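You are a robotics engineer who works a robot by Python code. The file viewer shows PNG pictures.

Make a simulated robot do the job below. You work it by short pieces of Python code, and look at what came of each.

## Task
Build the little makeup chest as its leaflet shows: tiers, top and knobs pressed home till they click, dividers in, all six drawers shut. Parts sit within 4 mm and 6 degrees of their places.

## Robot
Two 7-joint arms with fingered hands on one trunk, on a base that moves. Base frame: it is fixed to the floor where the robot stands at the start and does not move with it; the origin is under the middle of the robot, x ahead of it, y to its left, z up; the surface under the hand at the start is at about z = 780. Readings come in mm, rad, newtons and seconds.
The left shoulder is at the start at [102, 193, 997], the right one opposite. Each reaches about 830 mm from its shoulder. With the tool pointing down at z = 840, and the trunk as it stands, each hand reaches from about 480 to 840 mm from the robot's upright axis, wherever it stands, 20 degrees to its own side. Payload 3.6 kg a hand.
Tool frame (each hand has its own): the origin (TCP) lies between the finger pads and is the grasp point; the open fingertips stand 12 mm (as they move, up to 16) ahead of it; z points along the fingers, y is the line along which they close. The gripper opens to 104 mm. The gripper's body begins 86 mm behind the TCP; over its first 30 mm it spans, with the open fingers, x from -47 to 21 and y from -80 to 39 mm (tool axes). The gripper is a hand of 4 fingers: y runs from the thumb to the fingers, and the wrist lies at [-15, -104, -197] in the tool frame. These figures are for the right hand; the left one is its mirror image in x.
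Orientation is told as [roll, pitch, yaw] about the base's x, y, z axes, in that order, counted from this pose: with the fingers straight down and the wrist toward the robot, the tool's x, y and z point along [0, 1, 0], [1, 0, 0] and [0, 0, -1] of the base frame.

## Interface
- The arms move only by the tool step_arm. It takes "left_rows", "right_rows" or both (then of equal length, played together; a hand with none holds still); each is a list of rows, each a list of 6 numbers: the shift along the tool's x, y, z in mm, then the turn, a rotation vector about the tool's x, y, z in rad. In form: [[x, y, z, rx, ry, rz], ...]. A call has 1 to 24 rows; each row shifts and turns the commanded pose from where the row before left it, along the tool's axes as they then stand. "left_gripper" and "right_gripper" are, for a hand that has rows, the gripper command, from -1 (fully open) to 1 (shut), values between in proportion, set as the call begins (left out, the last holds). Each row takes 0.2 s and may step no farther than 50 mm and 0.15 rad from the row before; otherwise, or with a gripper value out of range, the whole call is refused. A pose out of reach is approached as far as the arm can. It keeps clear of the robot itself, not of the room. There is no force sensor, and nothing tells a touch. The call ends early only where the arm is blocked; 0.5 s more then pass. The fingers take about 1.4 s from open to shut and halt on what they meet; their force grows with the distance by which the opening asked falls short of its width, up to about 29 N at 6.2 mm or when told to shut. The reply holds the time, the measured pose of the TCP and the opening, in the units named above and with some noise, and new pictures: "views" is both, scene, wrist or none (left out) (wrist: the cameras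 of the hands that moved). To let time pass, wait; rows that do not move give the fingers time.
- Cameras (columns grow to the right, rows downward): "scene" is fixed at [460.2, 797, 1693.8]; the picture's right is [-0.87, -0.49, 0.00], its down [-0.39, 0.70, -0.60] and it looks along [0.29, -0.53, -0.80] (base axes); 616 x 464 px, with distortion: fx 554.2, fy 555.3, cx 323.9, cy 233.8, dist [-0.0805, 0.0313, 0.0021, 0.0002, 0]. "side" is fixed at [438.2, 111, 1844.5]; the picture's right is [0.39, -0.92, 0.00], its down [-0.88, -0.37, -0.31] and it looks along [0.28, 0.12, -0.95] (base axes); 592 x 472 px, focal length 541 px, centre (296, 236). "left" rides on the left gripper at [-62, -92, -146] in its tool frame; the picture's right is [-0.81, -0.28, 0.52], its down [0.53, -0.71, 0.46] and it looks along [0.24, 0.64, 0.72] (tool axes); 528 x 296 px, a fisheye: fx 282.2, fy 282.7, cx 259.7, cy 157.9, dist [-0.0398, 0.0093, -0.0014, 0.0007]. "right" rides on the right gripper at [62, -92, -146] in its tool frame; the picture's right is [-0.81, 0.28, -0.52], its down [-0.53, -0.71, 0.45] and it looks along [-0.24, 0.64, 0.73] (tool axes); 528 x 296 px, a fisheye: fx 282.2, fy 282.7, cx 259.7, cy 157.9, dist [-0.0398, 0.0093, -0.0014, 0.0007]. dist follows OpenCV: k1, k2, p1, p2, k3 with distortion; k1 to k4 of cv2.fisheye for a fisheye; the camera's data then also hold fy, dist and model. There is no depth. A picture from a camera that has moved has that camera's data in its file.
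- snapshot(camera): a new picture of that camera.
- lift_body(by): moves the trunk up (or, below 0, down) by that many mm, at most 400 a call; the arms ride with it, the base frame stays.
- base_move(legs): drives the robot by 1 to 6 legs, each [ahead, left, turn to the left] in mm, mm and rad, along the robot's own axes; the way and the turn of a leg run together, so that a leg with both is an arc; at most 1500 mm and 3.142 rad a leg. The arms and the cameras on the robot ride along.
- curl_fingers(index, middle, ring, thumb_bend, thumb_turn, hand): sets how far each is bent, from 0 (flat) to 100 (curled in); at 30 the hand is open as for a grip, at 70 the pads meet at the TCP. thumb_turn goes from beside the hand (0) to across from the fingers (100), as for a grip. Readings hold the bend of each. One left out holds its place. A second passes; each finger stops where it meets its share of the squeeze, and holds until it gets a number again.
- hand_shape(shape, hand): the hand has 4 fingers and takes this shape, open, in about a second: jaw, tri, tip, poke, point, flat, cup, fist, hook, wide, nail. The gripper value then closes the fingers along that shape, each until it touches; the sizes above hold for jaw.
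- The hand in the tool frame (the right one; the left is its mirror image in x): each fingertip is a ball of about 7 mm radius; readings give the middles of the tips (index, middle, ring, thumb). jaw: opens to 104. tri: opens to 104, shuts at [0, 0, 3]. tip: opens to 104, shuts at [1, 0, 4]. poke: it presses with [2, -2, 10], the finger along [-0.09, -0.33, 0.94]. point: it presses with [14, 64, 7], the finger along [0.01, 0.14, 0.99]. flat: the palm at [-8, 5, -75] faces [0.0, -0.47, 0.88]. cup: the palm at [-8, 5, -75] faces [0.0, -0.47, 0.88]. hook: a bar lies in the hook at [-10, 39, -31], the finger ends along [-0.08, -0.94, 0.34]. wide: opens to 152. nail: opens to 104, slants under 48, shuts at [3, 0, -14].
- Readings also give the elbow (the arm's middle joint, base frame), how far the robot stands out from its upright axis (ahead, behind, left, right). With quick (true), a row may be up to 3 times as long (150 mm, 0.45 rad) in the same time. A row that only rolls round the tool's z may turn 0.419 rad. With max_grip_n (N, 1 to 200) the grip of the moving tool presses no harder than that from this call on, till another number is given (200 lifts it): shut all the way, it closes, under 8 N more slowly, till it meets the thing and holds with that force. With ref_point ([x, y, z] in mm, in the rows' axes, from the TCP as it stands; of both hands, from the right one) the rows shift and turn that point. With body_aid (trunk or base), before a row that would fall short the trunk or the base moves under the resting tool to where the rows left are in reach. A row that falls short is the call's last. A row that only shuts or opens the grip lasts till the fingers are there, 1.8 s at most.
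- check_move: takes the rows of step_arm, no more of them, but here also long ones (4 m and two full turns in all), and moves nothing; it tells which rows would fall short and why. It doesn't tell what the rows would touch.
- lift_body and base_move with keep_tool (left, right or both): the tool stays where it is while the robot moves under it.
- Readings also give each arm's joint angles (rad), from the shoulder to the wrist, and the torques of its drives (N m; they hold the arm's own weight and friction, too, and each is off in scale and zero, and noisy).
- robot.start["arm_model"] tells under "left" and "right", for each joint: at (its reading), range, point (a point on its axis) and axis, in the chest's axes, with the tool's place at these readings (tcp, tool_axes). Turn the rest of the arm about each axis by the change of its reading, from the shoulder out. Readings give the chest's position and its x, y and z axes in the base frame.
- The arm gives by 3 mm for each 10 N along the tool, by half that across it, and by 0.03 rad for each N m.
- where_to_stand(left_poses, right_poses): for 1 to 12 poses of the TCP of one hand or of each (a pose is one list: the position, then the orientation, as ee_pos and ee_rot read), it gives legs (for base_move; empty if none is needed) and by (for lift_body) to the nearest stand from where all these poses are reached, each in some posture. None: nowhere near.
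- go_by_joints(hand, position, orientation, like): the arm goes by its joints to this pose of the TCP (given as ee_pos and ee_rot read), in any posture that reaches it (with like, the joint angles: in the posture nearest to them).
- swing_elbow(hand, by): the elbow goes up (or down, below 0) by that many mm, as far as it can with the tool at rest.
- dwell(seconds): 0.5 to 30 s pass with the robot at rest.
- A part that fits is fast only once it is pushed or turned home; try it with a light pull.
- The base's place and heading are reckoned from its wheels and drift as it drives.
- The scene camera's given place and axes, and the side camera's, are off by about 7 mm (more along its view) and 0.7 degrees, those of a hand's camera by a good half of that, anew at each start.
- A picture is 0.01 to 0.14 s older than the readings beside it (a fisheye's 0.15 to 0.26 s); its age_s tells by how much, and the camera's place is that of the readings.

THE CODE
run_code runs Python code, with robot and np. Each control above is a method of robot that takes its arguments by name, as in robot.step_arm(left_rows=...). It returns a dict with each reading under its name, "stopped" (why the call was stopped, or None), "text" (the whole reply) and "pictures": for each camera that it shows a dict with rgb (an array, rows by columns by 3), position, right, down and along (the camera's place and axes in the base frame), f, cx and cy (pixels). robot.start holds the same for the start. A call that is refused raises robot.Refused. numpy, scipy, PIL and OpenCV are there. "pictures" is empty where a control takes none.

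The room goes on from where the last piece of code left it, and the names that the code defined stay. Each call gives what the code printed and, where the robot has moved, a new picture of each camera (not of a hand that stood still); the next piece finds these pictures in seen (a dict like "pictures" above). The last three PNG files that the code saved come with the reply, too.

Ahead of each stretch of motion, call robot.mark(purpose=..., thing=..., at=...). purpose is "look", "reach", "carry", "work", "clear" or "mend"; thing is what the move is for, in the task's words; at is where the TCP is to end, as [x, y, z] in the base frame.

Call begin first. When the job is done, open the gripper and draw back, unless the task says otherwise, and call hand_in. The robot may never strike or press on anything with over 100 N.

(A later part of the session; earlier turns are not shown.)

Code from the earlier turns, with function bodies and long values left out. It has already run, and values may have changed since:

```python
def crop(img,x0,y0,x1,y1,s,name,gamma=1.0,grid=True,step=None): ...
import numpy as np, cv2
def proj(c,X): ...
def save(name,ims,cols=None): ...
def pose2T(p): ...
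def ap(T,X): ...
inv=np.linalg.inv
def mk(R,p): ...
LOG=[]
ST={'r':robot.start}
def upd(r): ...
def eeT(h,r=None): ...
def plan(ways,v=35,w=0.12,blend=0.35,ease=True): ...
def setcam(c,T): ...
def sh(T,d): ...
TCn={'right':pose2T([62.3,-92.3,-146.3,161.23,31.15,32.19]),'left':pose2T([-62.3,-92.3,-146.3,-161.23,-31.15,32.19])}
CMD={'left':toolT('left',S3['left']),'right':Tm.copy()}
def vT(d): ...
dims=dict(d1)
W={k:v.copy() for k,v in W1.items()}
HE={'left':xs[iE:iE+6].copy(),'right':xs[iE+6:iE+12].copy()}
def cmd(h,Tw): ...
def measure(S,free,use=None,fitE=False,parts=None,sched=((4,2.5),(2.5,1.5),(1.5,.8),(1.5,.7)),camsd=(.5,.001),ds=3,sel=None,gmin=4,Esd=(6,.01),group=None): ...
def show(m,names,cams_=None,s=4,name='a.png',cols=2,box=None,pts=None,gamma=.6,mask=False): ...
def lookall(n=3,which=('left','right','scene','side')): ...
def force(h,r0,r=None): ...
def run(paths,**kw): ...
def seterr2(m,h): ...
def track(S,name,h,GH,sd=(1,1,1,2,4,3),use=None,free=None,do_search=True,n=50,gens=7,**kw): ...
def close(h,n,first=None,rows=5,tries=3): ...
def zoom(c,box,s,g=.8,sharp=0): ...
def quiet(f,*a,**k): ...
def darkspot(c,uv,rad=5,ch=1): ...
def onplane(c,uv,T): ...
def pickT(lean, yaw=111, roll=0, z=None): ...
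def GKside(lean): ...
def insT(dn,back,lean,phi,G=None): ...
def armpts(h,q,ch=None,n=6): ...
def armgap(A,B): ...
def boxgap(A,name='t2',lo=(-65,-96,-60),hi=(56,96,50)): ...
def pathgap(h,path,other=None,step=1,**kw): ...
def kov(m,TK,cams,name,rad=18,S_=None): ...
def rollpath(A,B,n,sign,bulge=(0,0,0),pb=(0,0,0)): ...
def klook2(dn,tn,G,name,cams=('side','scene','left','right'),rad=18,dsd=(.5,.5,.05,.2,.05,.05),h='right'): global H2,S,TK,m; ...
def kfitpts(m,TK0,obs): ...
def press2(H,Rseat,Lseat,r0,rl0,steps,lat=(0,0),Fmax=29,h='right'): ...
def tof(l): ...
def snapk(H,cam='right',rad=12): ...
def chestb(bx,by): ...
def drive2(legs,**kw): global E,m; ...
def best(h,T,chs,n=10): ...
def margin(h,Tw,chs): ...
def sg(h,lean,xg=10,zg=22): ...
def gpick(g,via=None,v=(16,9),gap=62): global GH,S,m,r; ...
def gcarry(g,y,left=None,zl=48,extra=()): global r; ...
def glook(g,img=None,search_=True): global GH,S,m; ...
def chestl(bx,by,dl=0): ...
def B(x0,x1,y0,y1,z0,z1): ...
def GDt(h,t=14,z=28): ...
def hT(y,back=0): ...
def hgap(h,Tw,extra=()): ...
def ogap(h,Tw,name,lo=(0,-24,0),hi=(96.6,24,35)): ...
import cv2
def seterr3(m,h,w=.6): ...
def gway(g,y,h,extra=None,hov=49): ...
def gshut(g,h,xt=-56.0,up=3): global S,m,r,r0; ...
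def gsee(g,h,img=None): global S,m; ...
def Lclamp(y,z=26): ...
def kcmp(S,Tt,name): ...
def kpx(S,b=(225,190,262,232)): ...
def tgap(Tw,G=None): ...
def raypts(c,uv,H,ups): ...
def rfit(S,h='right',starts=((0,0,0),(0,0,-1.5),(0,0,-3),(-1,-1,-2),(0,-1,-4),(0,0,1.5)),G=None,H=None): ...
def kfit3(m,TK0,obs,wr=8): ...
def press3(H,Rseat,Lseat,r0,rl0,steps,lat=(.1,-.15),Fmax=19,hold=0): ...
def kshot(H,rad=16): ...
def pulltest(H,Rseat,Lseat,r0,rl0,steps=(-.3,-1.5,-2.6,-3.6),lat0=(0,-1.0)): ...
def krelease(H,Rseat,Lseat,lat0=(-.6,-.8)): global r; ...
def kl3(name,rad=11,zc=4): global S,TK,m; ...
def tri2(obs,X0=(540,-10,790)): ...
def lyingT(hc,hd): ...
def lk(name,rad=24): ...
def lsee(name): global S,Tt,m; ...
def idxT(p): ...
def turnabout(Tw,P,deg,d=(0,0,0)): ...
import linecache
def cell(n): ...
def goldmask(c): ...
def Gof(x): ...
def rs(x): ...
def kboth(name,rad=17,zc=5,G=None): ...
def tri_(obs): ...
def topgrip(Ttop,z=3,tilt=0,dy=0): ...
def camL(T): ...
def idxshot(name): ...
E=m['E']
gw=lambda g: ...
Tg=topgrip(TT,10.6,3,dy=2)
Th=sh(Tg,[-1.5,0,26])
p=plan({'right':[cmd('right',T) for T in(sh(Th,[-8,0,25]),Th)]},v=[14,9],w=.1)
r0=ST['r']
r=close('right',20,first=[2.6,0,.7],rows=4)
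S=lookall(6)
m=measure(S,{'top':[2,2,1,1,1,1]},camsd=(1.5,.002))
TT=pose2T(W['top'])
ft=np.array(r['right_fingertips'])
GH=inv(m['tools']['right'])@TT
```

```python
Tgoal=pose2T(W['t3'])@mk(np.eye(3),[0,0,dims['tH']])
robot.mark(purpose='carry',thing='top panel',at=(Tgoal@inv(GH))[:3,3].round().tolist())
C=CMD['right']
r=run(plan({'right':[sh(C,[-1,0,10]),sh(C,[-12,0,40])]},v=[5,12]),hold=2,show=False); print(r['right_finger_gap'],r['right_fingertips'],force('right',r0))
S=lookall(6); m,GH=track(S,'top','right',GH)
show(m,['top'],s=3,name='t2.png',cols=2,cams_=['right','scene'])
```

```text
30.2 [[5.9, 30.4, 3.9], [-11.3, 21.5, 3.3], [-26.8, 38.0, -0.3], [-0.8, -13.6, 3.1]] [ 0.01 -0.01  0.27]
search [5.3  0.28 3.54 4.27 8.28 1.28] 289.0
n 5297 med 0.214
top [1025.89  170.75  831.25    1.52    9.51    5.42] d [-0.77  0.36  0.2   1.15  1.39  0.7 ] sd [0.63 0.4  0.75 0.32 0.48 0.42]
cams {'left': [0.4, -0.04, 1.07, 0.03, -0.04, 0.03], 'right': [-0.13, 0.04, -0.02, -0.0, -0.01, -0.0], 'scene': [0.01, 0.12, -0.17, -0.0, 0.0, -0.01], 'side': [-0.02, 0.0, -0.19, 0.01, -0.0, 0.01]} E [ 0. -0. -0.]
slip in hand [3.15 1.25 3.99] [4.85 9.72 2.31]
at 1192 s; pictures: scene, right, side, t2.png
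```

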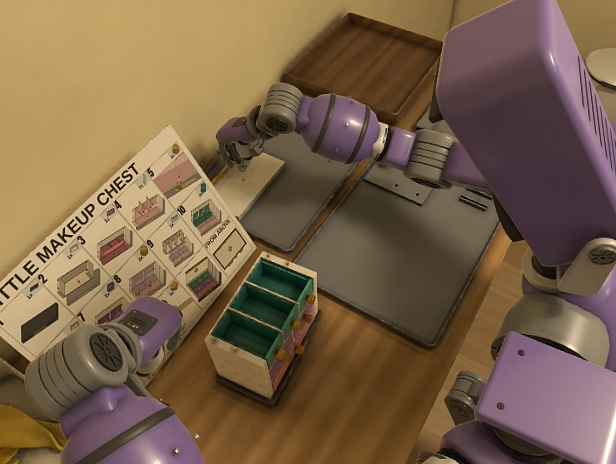

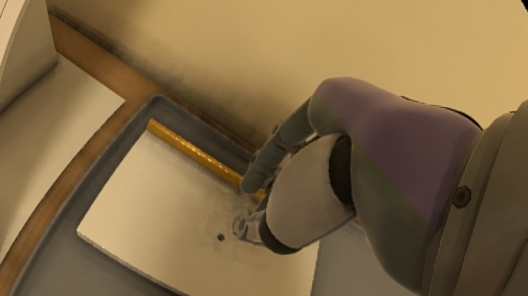

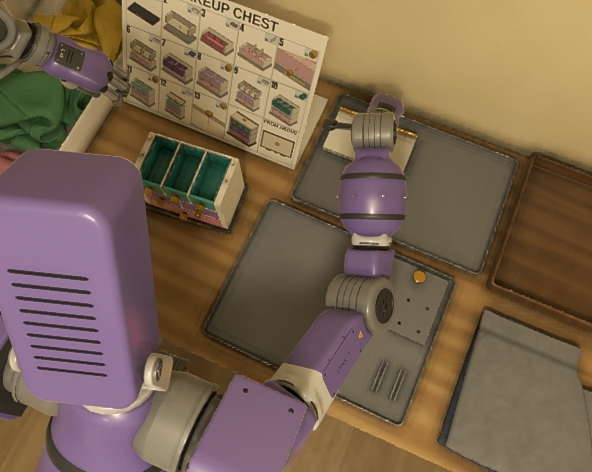

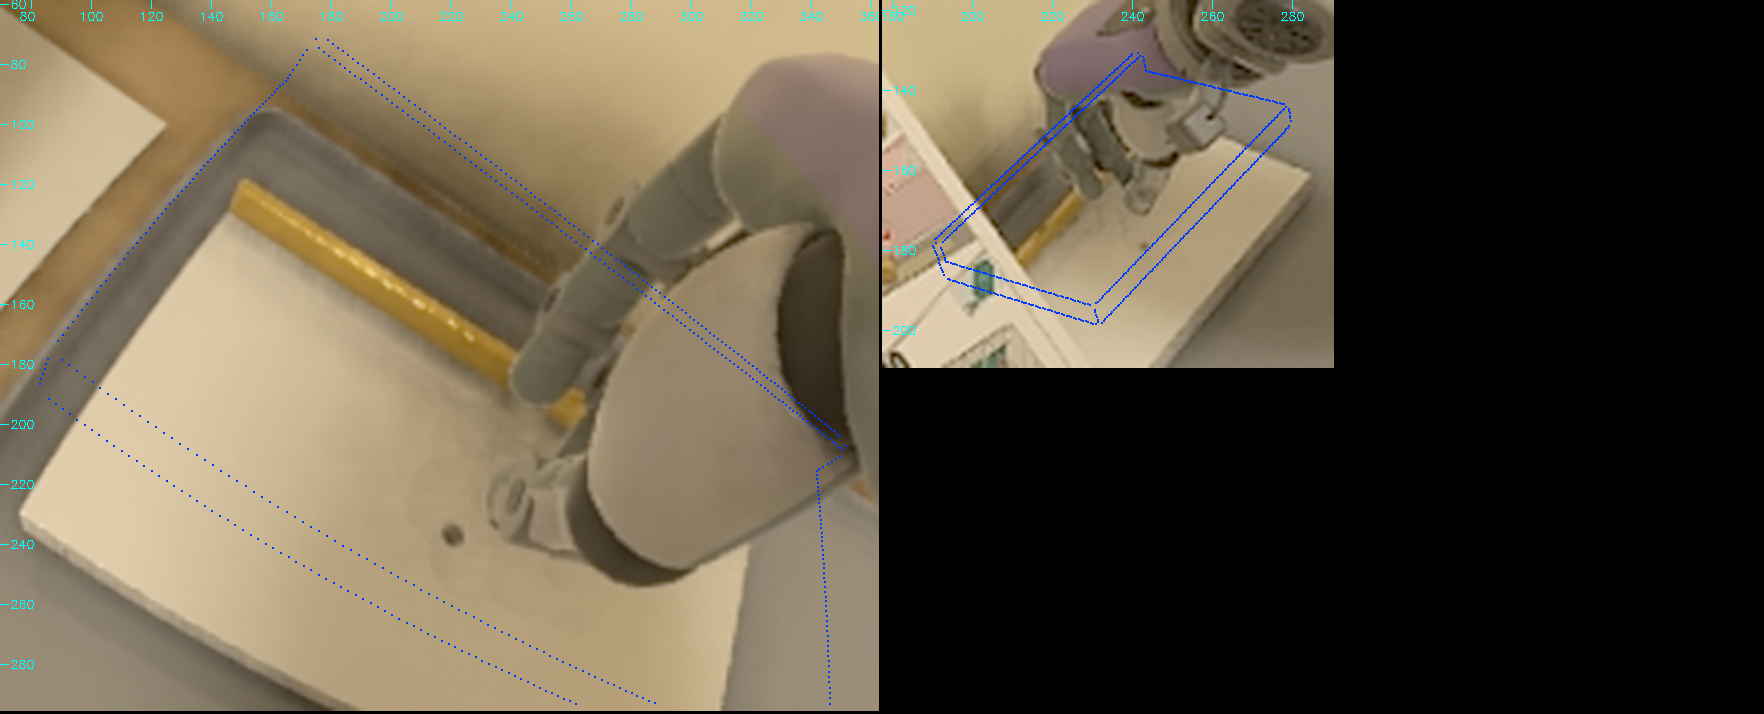

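```python
S=lookall(8); print(S['r']['right_finger_gap'],S['r']['right_fingertips'],{k:v for k,v in S['r'].items() if 'bend' in k})
best=[]
for dx,yaw in((-18,-1),(-14,1),(-22,-3),(-18,3)):
    W['top']=np.array([1036+dx,170,785.03,yaw,0,0]); mm=quiet(measure,S,{'top':[5,5,.05,4,.01,.01]},camsd=(1.5,.002),sched=((6,4),(4,2.5),(2.5,1.5),(1.5,.8),(1.5,.7))); print(np.round(mm['W']['top'],1)); best.append(mm)
m=best[0]; W['top']=m['W']['top']; show(m,['top'],s=3,name='t1.png',cols=2,cams_=['right','scene'])
import os,glob
print(sorted(glob.glob('/workdir/runs/start0/*'))[-12:])
ks=[k for k in linecache.cache if k.startswith('code')]
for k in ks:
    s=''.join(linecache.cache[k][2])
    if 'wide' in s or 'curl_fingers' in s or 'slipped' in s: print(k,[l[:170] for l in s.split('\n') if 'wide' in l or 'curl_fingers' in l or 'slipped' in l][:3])
```

```text
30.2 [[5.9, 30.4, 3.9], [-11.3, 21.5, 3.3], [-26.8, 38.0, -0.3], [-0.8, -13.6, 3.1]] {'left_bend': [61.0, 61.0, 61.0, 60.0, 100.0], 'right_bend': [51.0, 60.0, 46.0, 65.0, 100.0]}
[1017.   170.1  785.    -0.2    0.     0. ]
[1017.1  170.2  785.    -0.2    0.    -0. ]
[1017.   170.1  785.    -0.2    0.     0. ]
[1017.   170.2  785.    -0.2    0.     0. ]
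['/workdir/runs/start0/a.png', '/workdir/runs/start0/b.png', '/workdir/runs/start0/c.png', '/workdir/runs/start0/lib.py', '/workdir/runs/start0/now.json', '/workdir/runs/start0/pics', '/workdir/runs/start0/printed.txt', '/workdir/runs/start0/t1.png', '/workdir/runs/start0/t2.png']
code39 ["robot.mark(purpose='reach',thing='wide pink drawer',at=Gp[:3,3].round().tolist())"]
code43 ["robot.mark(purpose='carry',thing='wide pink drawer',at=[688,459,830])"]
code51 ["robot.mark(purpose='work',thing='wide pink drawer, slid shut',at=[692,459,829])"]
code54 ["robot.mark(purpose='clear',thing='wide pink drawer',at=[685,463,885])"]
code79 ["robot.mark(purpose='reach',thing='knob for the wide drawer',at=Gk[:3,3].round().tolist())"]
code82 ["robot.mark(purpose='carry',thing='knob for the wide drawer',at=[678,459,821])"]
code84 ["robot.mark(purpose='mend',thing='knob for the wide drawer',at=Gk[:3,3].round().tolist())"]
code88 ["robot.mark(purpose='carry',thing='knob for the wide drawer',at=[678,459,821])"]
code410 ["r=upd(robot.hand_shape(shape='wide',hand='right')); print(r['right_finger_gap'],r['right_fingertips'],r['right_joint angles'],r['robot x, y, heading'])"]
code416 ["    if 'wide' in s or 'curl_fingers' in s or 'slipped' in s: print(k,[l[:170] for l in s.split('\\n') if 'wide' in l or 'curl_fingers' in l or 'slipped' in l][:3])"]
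at 1192 s; pictures: t1.png
```

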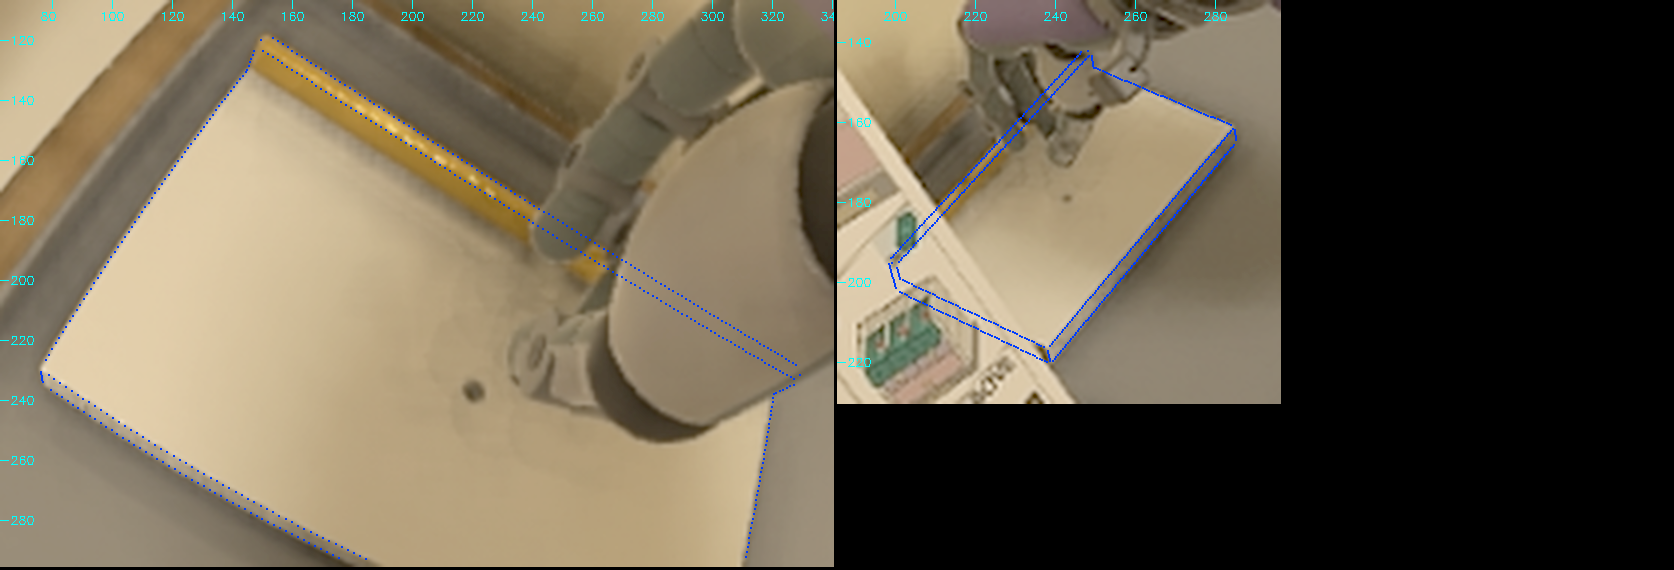

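```python
fs=sorted(glob.glob('/workdir/runs/start0/pics/*right*.png'),key=os.path.getmtime)[-6:]; print(fs)
c0=setcam(S['right'],TCn['right']@vT(HE['right']))
for y,z in((-56,3.5),(-63,-1.2),(-13.6,3.1),(-22,3),(-40,3)): print(y,proj(c0,np.array([[0,y,z]])).round(1))
```

```text
['/workdir/runs/start0/pics/4880_right.png', '/workdir/runs/start0/pics/719_right.png', '/workdir/runs/start0/pics/5043_right.png', '/workdir/runs/start0/pics/6947_right.png', '/workdir/runs/start0/pics/4309_right.png', '/workdir/runs/start0/pics/5397_right.png']
-56 [[216.9 291.7]]
-63 [[215.9 302.7]]
-13.6 [[241.3 228.7]]
-22 [[236.9 240.4]]
-40 [[226.8 266.9]]
at 1192 s; pictures: none, as the robot has not moved
```

```python
from PIL import Image
def gridim(rgb,box=(190,190,330,296),s=7,x=0):
    im=crop(rgb,*box,s,None,.7)
    for y in range(-70,1,10):
        for z in range(-70,11,10):
            uv=np.ravel(proj(c0,np.array([[x,y,z]],float))); p=(int((uv[0]-box[0]+.5)*s),int((uv[1]-box[1]+.5)*s))
            cv2.circle(im,p,2,(255,0,0) if z==0 else (0,0,255),-1)
            if z in(0,-30) : cv2.putText(im,f'{y},{z}',p,0,.4,(255,255,0),1)
    return im
ims=[gridim(np.array(Image.open(f).convert('RGB'))) for f in fs[-4:]]
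save('t2.png',ims,2)
```

```text
at 1192 s; pictures: t2.png
```

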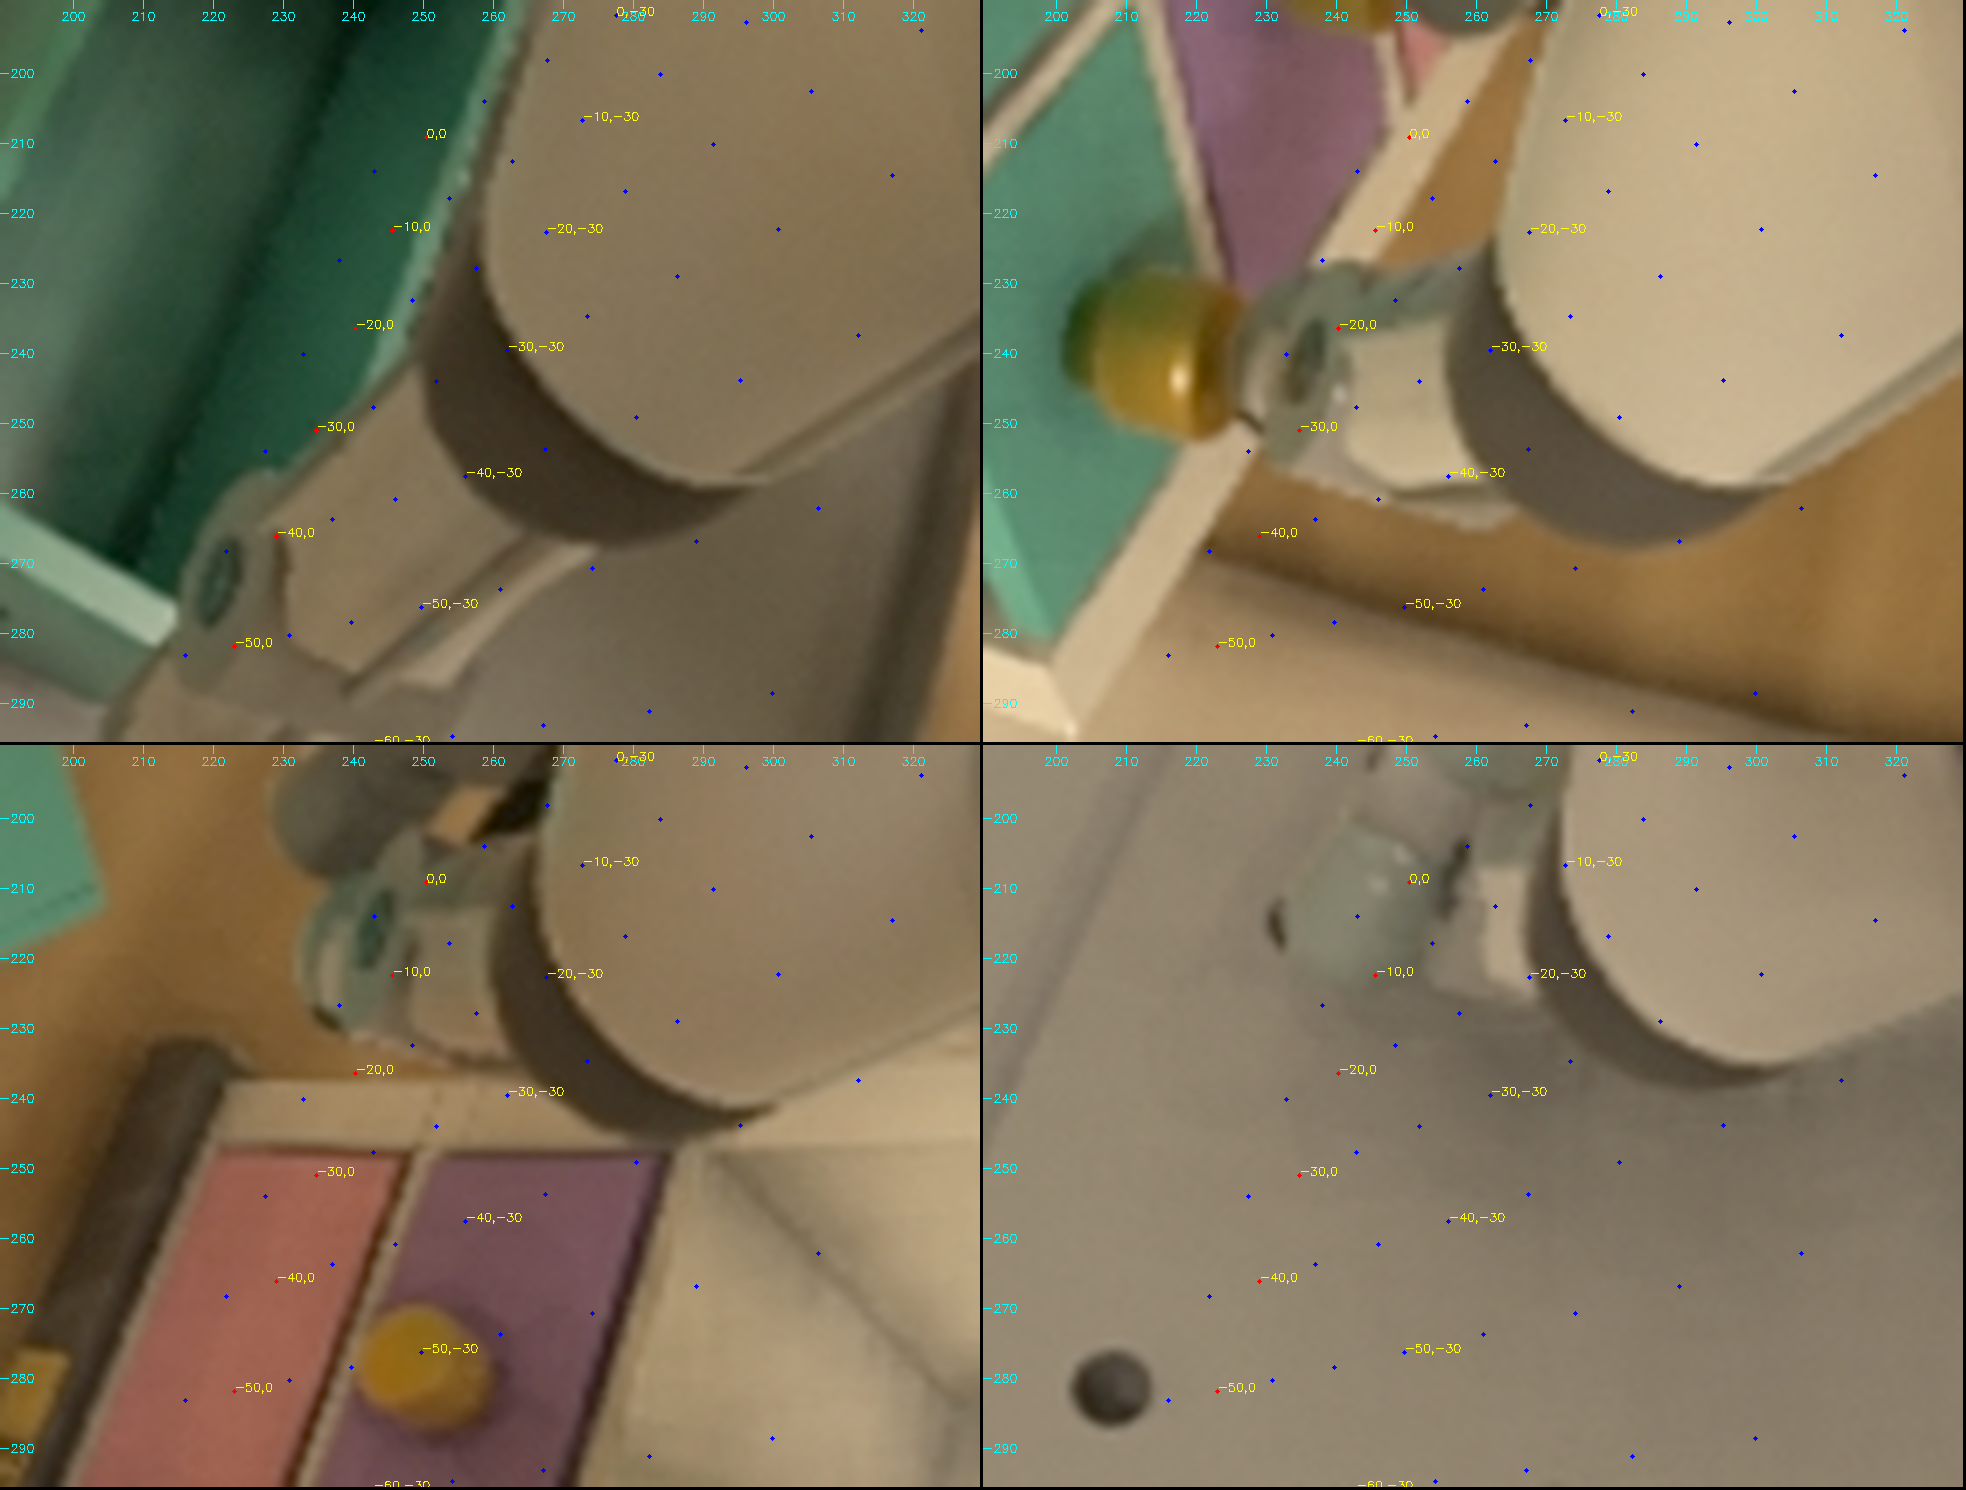

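```python
for x in(7,9):
    P=mk(np.array([[0,0,1.],[1,0,0],[0,1,0]]),[x,0,0])
    for uv,tip in(((221.5,272.5),(-60,2)),((235.3,240.8),(-23,3)),((243,215.5),(-8.5,3)),((240,225),(-13.6,3.1))):
        p=onplane(c0,uv,P)[:2]; d=np.array(tip)-p; print(x,tip,'pin',p.round(1),'len',np.linalg.norm(d).round(1),'slant out',np.degrees(np.arctan2(-d[0],d[1])).round())
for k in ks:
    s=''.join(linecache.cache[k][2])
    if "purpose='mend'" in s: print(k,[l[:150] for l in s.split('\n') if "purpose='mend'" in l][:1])
```

```text
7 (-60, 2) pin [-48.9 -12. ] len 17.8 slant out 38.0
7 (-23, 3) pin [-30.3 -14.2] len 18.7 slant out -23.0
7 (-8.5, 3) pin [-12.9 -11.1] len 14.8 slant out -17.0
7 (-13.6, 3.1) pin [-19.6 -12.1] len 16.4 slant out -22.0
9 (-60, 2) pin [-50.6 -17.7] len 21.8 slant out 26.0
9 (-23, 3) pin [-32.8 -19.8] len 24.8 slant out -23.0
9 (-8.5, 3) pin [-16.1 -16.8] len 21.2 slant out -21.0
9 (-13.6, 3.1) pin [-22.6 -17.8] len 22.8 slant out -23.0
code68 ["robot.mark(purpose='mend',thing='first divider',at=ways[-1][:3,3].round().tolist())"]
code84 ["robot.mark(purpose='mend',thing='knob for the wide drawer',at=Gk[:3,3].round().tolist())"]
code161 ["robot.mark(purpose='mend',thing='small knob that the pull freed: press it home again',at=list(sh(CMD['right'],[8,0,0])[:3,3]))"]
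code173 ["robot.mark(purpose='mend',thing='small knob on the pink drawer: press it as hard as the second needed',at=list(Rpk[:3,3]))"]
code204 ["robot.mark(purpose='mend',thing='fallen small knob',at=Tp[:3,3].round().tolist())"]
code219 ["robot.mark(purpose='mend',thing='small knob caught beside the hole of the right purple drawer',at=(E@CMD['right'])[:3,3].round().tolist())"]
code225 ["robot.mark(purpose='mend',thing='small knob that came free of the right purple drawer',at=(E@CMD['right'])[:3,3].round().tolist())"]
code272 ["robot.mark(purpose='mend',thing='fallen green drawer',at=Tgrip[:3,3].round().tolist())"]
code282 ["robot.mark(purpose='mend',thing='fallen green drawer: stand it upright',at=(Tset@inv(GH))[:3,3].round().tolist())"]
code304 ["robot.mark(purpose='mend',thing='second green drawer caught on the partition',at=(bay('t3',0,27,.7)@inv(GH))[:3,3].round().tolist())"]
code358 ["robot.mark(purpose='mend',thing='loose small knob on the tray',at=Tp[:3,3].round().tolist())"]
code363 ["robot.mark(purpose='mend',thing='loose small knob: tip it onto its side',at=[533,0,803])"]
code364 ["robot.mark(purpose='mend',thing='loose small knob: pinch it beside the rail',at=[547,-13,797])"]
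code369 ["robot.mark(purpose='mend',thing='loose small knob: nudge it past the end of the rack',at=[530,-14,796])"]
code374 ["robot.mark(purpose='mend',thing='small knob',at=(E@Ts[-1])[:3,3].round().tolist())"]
at 1192 s; pictures: none, as the robot has not moved
```

```python
src=open('/workdir/runs/start0/lib.py').read(); i=src.find('def run('); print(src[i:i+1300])
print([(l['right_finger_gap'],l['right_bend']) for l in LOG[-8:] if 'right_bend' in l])
TT=pose2T(W['top'])
robot.mark(purpose='mend',thing='top panel that slipped: grip it anew',at=ap(TT,[-14,2,12]).round().tolist())
r=upd(robot.curl_fingers(index=17,middle=17,ring=17,thumb_bend=38,thumb_turn=100,hand='right')); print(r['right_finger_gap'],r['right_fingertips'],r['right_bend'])
S=lookall(6); m=quiet(measure,S,{},camsd=(1.5,.002)); ft=np.array(r['right_fingertips'])
print('cam',ap(inv(TT)@m['tools']['right'],ft).round(1).tolist())
save('t1.png',[gridim(S['right']['rgb']),zoom(S['right'],(230,70,340,190),6,.7,.5),zoom(S['scene'],(200,110,290,200),8,.7,.5),zoom(S['left'],(150,20,250,120),7,.7,.5)],2)
```

```text
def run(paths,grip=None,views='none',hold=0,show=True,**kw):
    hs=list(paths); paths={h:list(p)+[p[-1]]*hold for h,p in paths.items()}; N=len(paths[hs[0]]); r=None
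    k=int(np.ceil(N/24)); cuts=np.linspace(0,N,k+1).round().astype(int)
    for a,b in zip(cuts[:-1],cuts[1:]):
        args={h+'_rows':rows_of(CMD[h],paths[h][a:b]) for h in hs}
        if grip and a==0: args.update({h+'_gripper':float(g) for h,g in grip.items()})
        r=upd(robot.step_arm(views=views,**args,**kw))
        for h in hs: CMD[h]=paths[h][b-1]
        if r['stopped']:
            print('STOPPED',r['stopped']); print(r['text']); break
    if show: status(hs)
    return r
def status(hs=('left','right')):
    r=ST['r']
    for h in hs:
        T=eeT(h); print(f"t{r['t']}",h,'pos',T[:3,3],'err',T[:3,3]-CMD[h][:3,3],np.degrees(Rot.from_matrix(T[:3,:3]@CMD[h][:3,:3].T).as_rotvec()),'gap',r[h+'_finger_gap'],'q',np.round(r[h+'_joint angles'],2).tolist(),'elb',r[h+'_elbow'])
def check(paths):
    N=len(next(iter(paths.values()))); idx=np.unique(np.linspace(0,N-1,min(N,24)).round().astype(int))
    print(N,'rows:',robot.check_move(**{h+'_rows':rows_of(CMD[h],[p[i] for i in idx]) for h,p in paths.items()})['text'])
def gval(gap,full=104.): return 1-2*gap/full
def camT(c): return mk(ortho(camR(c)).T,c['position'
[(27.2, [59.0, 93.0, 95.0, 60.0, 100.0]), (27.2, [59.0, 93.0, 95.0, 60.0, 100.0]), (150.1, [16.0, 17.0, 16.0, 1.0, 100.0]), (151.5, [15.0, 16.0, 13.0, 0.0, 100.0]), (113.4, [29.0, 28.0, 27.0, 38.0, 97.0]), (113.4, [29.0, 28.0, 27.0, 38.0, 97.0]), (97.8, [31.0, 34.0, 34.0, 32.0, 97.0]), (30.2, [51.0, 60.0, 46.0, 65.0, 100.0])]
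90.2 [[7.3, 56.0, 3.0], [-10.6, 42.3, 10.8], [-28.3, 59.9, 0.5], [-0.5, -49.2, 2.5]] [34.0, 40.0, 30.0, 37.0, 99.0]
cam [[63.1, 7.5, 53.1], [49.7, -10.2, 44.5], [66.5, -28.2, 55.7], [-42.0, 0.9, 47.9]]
at 1194 s; pictures: scene, right, side, t1.png
```

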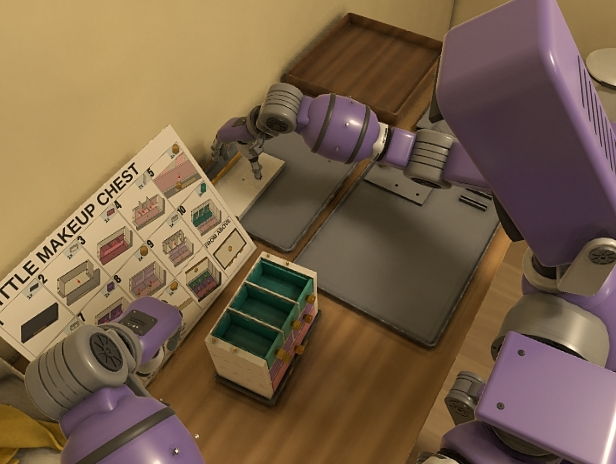

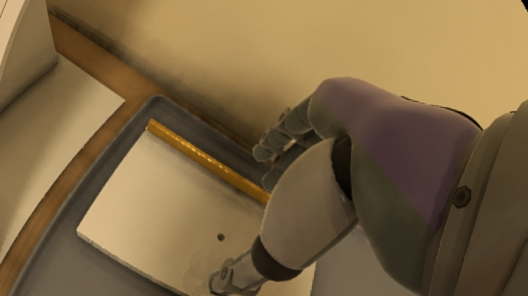

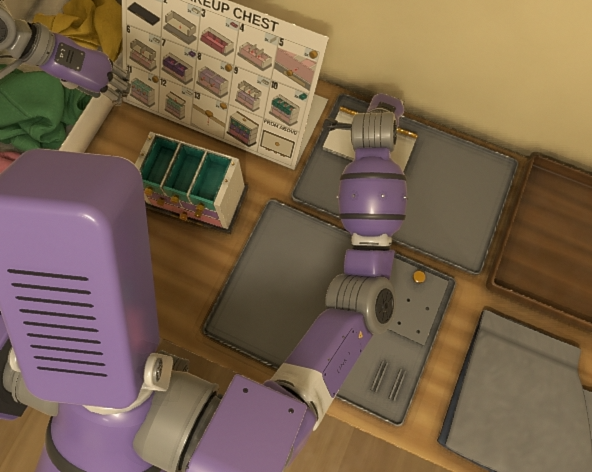

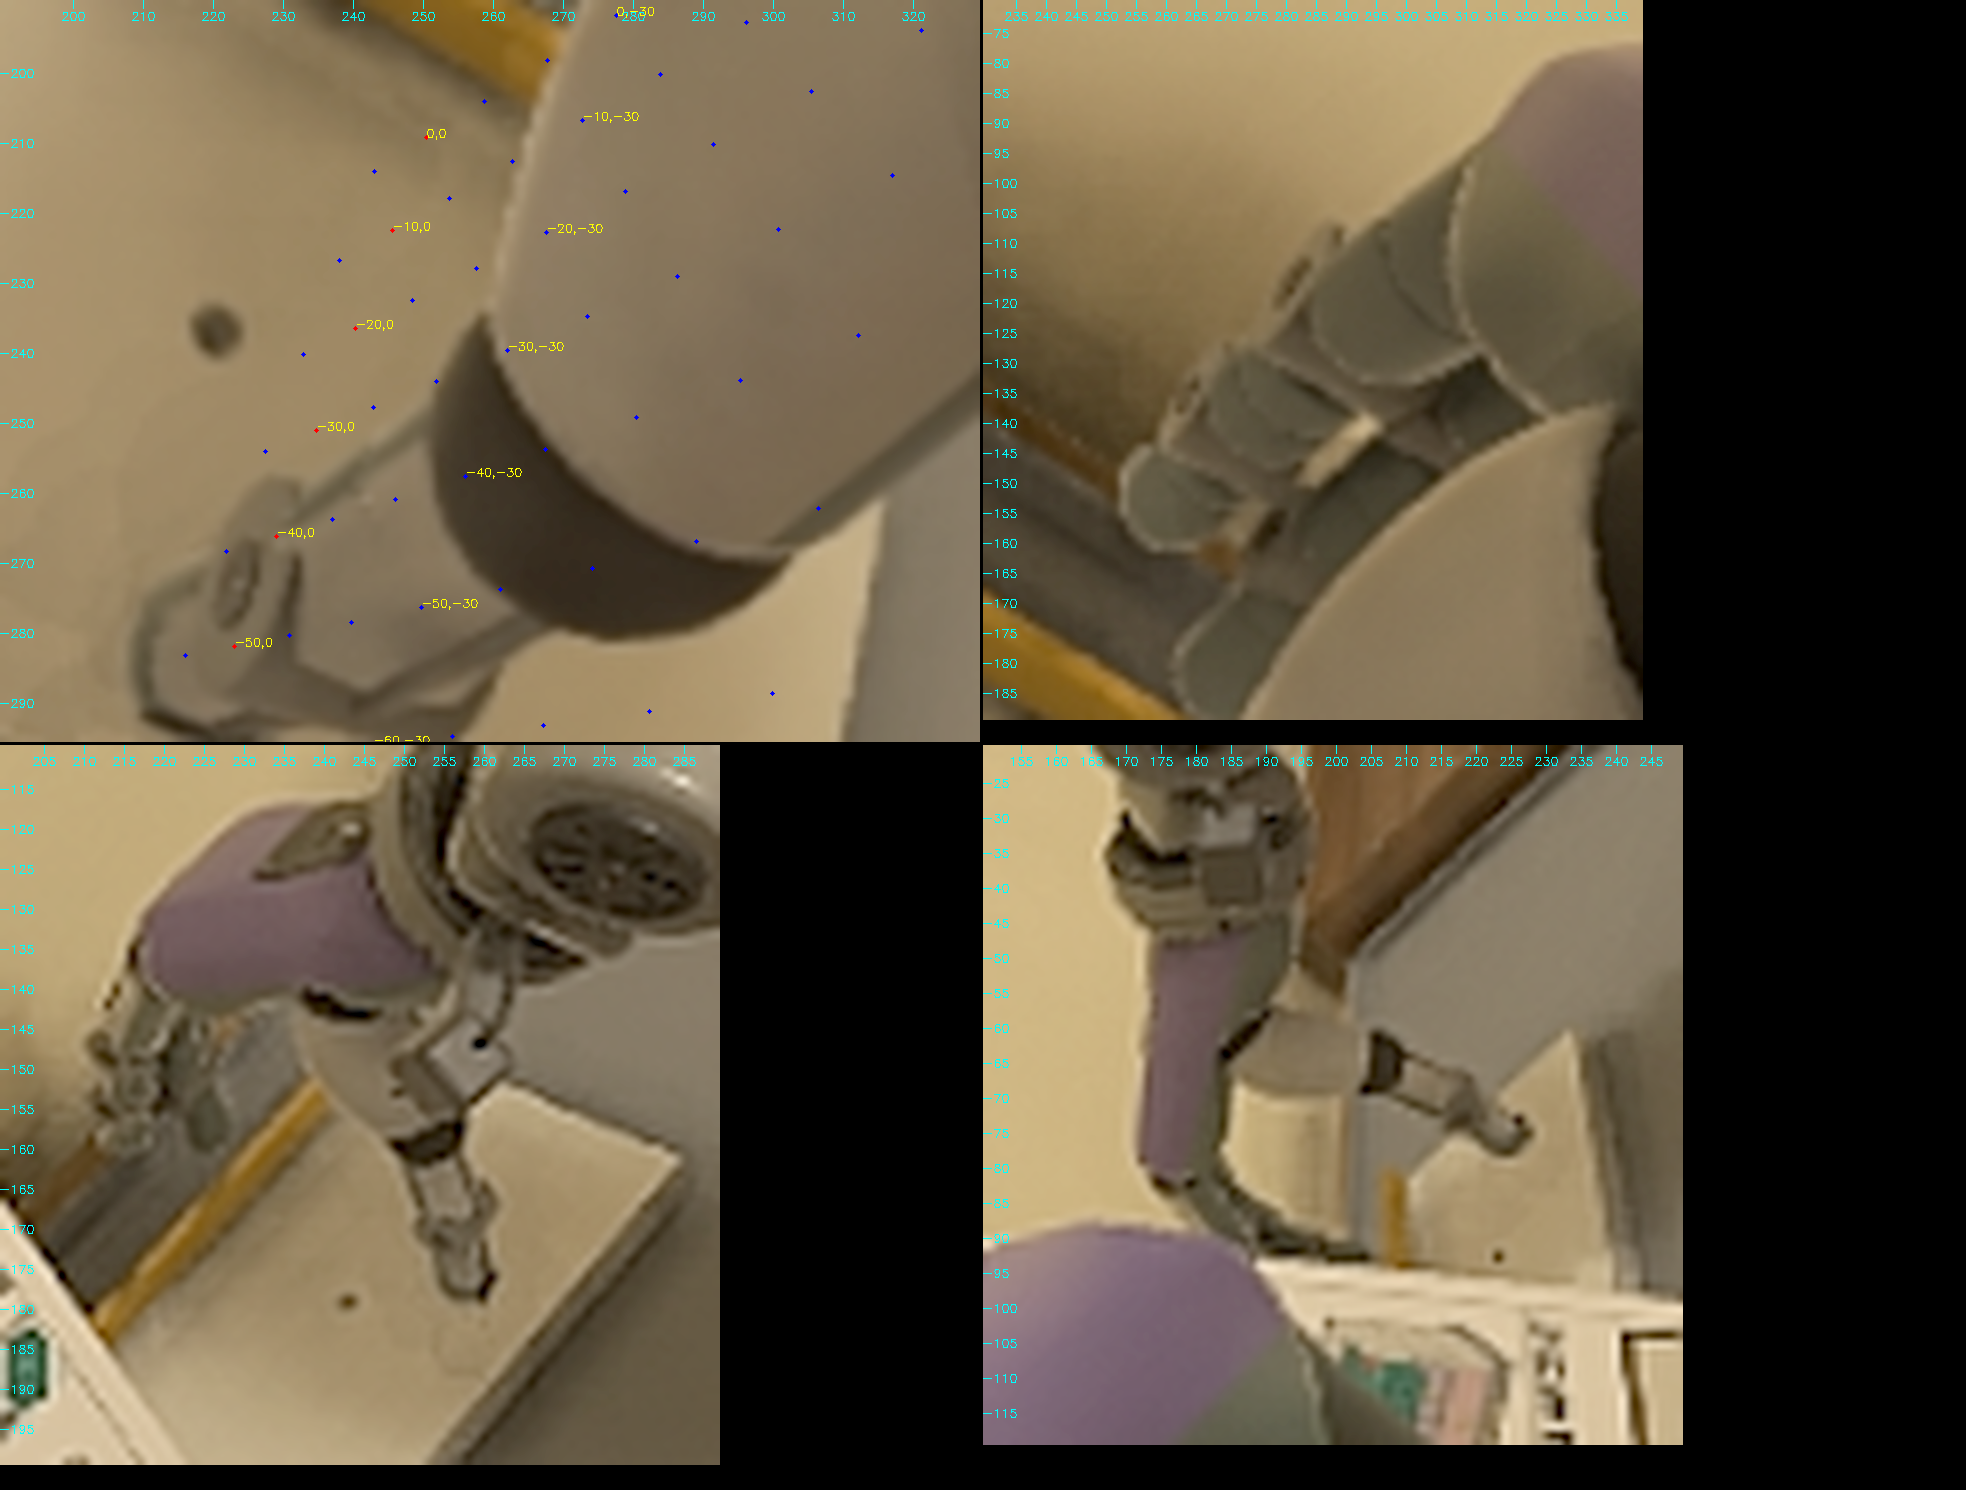

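```python
print(r['text'][:1500]); print(S['r']['right_fingertips'],S['r']['right_bend'],S['r']['t'],r['t'])
```

```text
t: 1193.7
left_ee_pos: [804.9, 629.8, 1006.6]
left_ee_rot: [0.206, 0.005, -1.396]
left_finger_gap: 23.3
left_shape: jaw
left_bend: [61.0, 61.0, 61.0, 60.0, 100.0]
left_fingertips: [[-5.9, 19.1, 4.7], [10.1, 18.3, 3.6], [28.4, 19.8, 0.5], [0.2, -20.4, 3.2]]
left_joint angles: [2.047, 1.213, -1.105, 1.637, 1.986, -1.422, -1.004]
left_joint torques: [9.98, 1.44, 6.63, -0.24, 0.43, 0.54, -0.01]
left_elbow: [504.4, 806.1, 1096.1]
right_ee_pos: [1026.6, 173.5, 839.5]
right_ee_rot: [0.0, -0.055, -0.009]
right_finger_gap: 90.2
right_shape: fingers
right_bend: [34.0, 40.0, 30.0, 37.0, 99.0]
right_fingertips: [[7.3, 56.0, 3.0], [-10.6, 42.3, 10.8], [-28.3, 59.9, 0.5], [-0.5, -49.2, 2.5]]
right_joint angles: [1.592, 0.267, -0.583, 1.093, 0.408, -1.255, 0.387]
right_joint torques: [18.84, 1.2, 3.67, 5.8, -0.24, 0.63, 0.03]
right_elbow: [641.8, 70.2, 956.6]
trunk travel left (down, up): [-328.0, 208.0]
robot x, y, heading: [291.6, 333.1, -0.001]
stands out: [807.0, 279.0, 543.0, 333.0]
chest position: [354.0, 330.3, 1108.2]
chest axes: [[0.8404, 0.0014, -0.542], [-0.0017, 1.0, 0.0], [0.542, 0.0009, 0.8404]]
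[[7.3, 56.0, 3.0], [-10.6, 42.3, 10.8], [-28.3, 59.9, 0.5], [-0.5, -49.2, 2.5]] [34.0, 40.0, 30.0, 37.0, 99.0] 1193.7 1193.7
at 1194 s; pictures: none, as the robot has not moved
```

```python
r=upd(robot.curl_fingers(index=20,middle=20,ring=20,hand='right')); print(r['t'],r['right_finger_gap'],r['right_fingertips'],r['right_bend'])
S=lookall(3); print(S['r']['t'],S['r']['right_fingertips'])
save('t2.png',[zoom(S['right'],(230,70,340,190),6,.7,.5),zoom(S['scene'],(200,110,290,200),8,.7,.5),zoom(S['left'],(150,20,250,120),7,.7,.5)],3)
```

```text
1194.8 108.3 [[8.3, 72.5, -4.5], [-10.8, 73.9, 1.5], [-29.3, 73.2, -4.9], [-0.5, -49.5, 2.5]] [20.0, 21.0, 20.0, 33.0, 98.0]
1194.8 [[8.3, 72.5, -4.5], [-10.8, 73.9, 1.5], [-29.3, 73.2, -4.9], [-0.5, -49.5, 2.5]]
at 1195 s; pictures: scene, right, side
```

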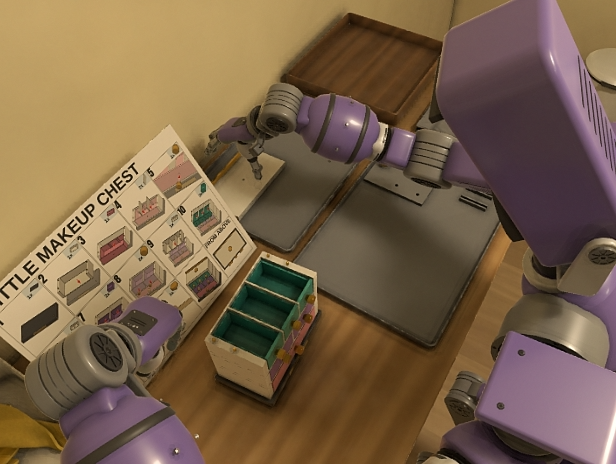

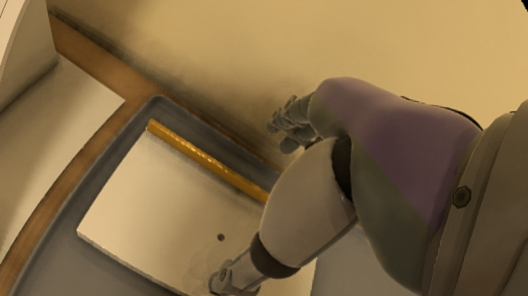

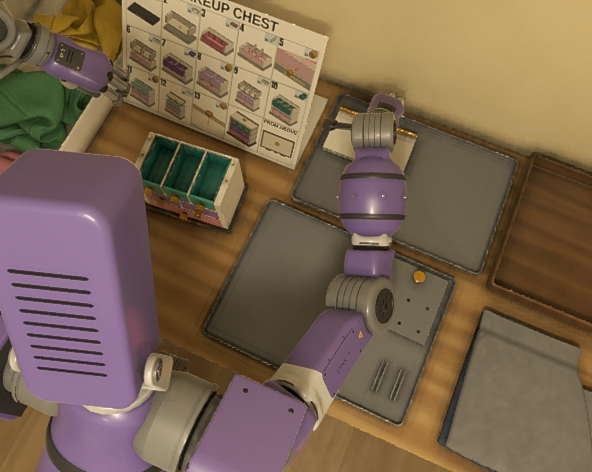

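View /workdir/runs/start0/t2.png

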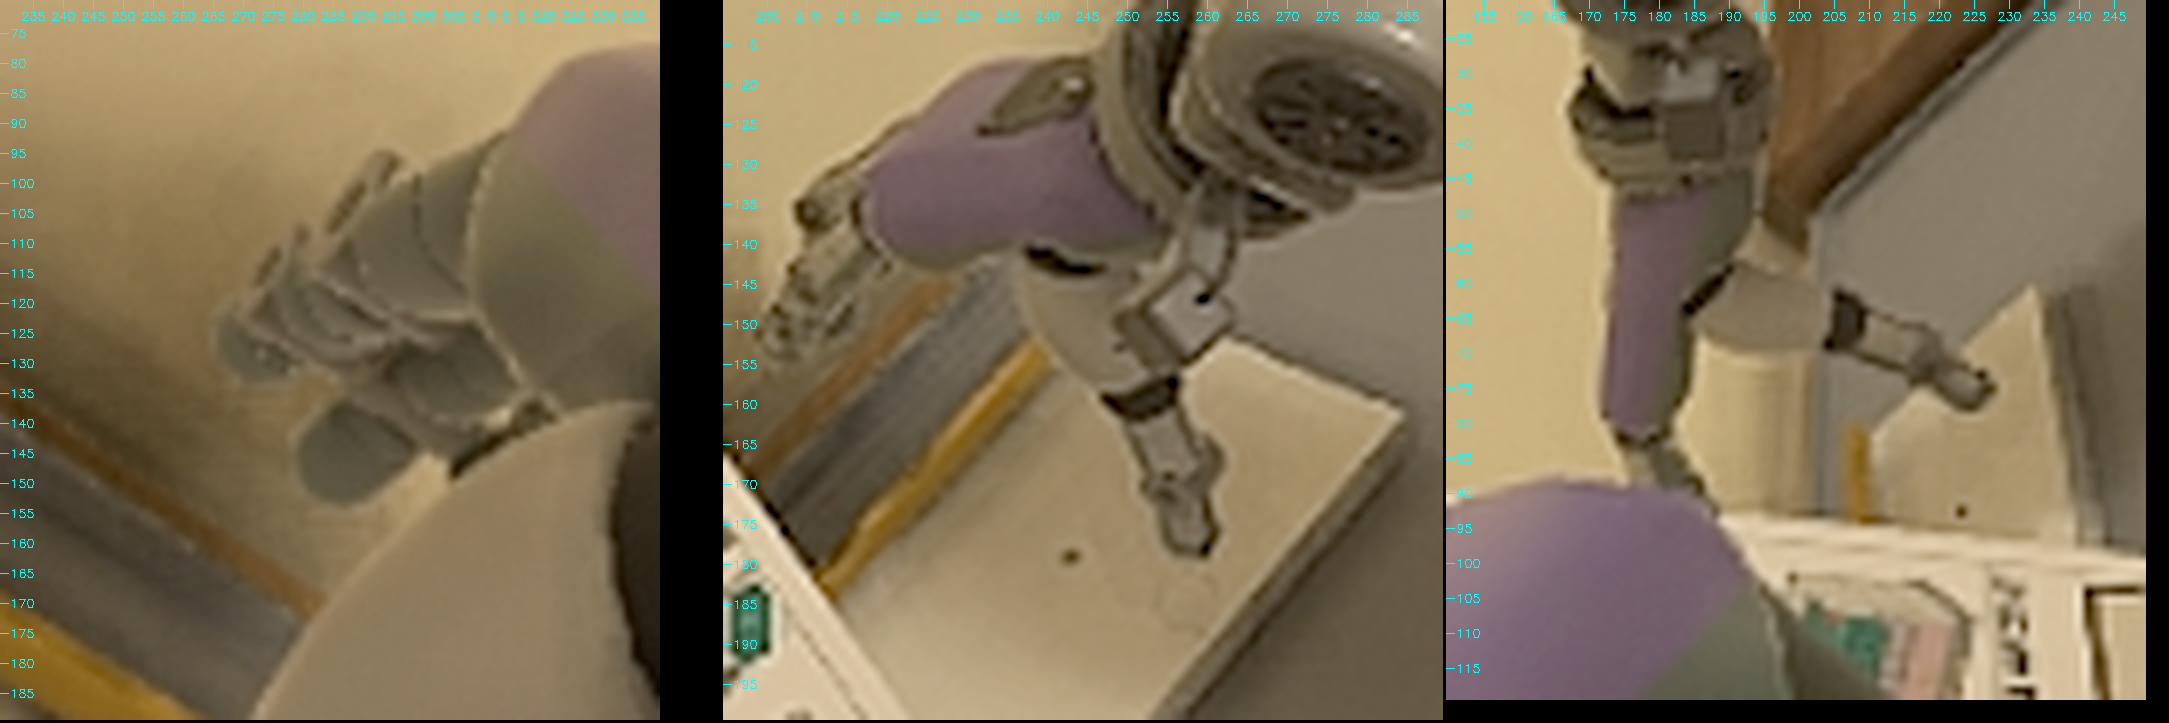

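```python
for x in(13,15,17):
    P=mk(np.array([[0,0,1.],[1,0,0],[0,1,0]]),[x,0,0])
    for uv,uv2,tip,dx in(((274,114),(287.3,104),(72.5,-4.5),1),((263.5,135.5),(281.5,116.5),(56,3),0),((253.3,158),(277,128),(30.4,3.9),-1)):
        P=mk(np.array([[0,0,1.],[1,0,0],[0,1,0]]),[x+dx,0,0])
        p=onplane(c0,uv,P)[:2]; p2=onplane(c0,uv2,P)[:2]; d=np.array(tip)-p; d2=p-p2; print(x,tip,'pin',p.round(1),p2.round(1),'len',np.linalg.norm(d).round(1),np.linalg.norm(d2).round(1),'slant out',np.degrees(np.arctan2(d[0],d[1])).round(),np.degrees(np.arctan2(d2[0],d2[1])).round())
P=mk(np.array([[0,0,1.],[1,0,0],[0,1,0]]),[9,0,0]); print(onplane(c0,(223.5,273),P))
```

```text
13 (72.5, -4.5) pin [ 70.5 -14.6] [ 63.7 -34.1] len 10.3 20.6 slant out 11.0 19.0
13 (56, 3) pin [52.5 -7.8] [ 55.1 -29.2] len 11.3 21.6 slant out 18.0 -7.0
13 (30.4, 3.9) pin [34.1 -2.7] [ 46.5 -26.1] len 7.6 26.5 slant out -29.0 -28.0
15 (72.5, -4.5) pin [ 62.5 -21.1] [ 56.  -39.6] len 19.4 19.6 slant out 31.0 19.0
15 (56, 3) pin [ 45.6 -14.5] [ 48.  -34.9] len 20.4 20.5 slant out 31.0 -7.0
15 (30.4, 3.9) pin [28.2 -9.5] [ 40.  -31.8] len 13.6 25.2 slant out 9.0 -28.0
17 (72.5, -4.5) pin [ 54.5 -27.7] [ 48.4 -45.2] len 29.4 18.5 slant out 38.0 19.0
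17 (56, 3) pin [ 38.6 -21.2] [ 41.  -40.5] len 29.8 19.5 slant out 36.0 -7.0
17 (30.4, 3.9) pin [ 22.3 -16.4] [ 33.6 -37.5] len 21.8 23.9 slant out 22.0 -28.0
[-51.24 -20.58   0.  ]
at 1195 s; pictures: none, as the robot has not moved
```

```python
fs=glob.glob('/workdir/runs/start0/pics/*right*.png'); print(len(fs))
ref=cv2.resize(S['right']['rgb'],(66,37),interpolation=cv2.INTER_AREA).astype(float)
sc=[]
for f in fs:
    im=np.array(Image.open(f).convert('RGB'))
    if im.shape[:2]!=(296,528): continue
    sc.append((np.abs(cv2.resize(im,(66,37),interpolation=cv2.INTER_AREA)-ref).mean(),f))
sc.sort(); print([(round(a,1),os.path.basename(b)) for a,b in sc[:9]])
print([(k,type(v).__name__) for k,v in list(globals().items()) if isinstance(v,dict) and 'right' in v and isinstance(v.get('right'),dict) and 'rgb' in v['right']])
save('t1.png',[crop(np.array(Image.open(f).convert('RGB')),190,90,330,296,4,None,.7) for a,f in sc[:8]],4)
```

```text
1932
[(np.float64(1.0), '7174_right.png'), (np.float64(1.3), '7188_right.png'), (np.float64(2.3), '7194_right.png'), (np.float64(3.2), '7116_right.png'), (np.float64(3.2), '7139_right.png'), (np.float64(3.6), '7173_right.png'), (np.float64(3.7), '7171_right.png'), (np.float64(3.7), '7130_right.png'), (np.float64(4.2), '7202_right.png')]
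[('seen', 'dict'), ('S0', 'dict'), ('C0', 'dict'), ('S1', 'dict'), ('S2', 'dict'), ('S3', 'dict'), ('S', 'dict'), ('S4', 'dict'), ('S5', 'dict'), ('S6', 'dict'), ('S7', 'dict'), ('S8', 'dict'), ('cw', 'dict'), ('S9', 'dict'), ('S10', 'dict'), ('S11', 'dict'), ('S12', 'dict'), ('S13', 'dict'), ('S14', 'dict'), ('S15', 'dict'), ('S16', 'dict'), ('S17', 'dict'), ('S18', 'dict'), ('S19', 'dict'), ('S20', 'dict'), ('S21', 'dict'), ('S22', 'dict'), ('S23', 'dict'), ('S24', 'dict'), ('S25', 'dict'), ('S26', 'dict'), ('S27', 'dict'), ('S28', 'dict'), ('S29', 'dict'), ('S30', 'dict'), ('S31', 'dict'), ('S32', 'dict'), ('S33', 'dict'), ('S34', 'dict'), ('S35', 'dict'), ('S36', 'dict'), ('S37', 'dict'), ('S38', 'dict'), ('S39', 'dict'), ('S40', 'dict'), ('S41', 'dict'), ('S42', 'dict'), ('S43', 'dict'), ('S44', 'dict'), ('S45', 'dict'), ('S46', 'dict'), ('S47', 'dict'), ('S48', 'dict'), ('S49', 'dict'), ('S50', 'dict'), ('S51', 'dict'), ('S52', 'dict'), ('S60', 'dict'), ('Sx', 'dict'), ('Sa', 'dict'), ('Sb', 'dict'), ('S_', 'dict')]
at 1195 s; pictures: none, as the robot has not moved
```

```python
cand=[]
for a,f in sc[:140]:
    im=np.array(Image.open(f).convert('RGB')).astype(float).mean(2)
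    cand.append((f,im[209:214,248:253].mean()/im[196:201,238:243].mean(),im[205:210,251:256].mean()/im[196:201,238:243].mean(),a))
f1=sorted(cand,key=lambda c:c[1])[0]; f2=sorted(cand,key=lambda c:c[2])[0]; print(f1,f2)
A1=np.array(Image.open(f1[0]).convert('RGB')); A2=np.array(Image.open(f2[0]).convert('RGB'))
save('t2.png',[gridim(A2),gridim(A1),crop(A2,240,80,340,170,8,None,.7),crop(A1,240,80,340,170,8,None,.7)],2)
```

```text
('/workdir/runs/start0/pics/7089_right.png', np.float64(0.34212907117008445), np.float64(0.7889022919179736), np.float64(22.91973791973792)) ('/workdir/runs/start0/pics/7063_right.png', np.float64(0.8626016260162599), np.float64(0.36314363143631423), np.float64(18.336199836199835))
at 1195 s; pictures: t2.png
```

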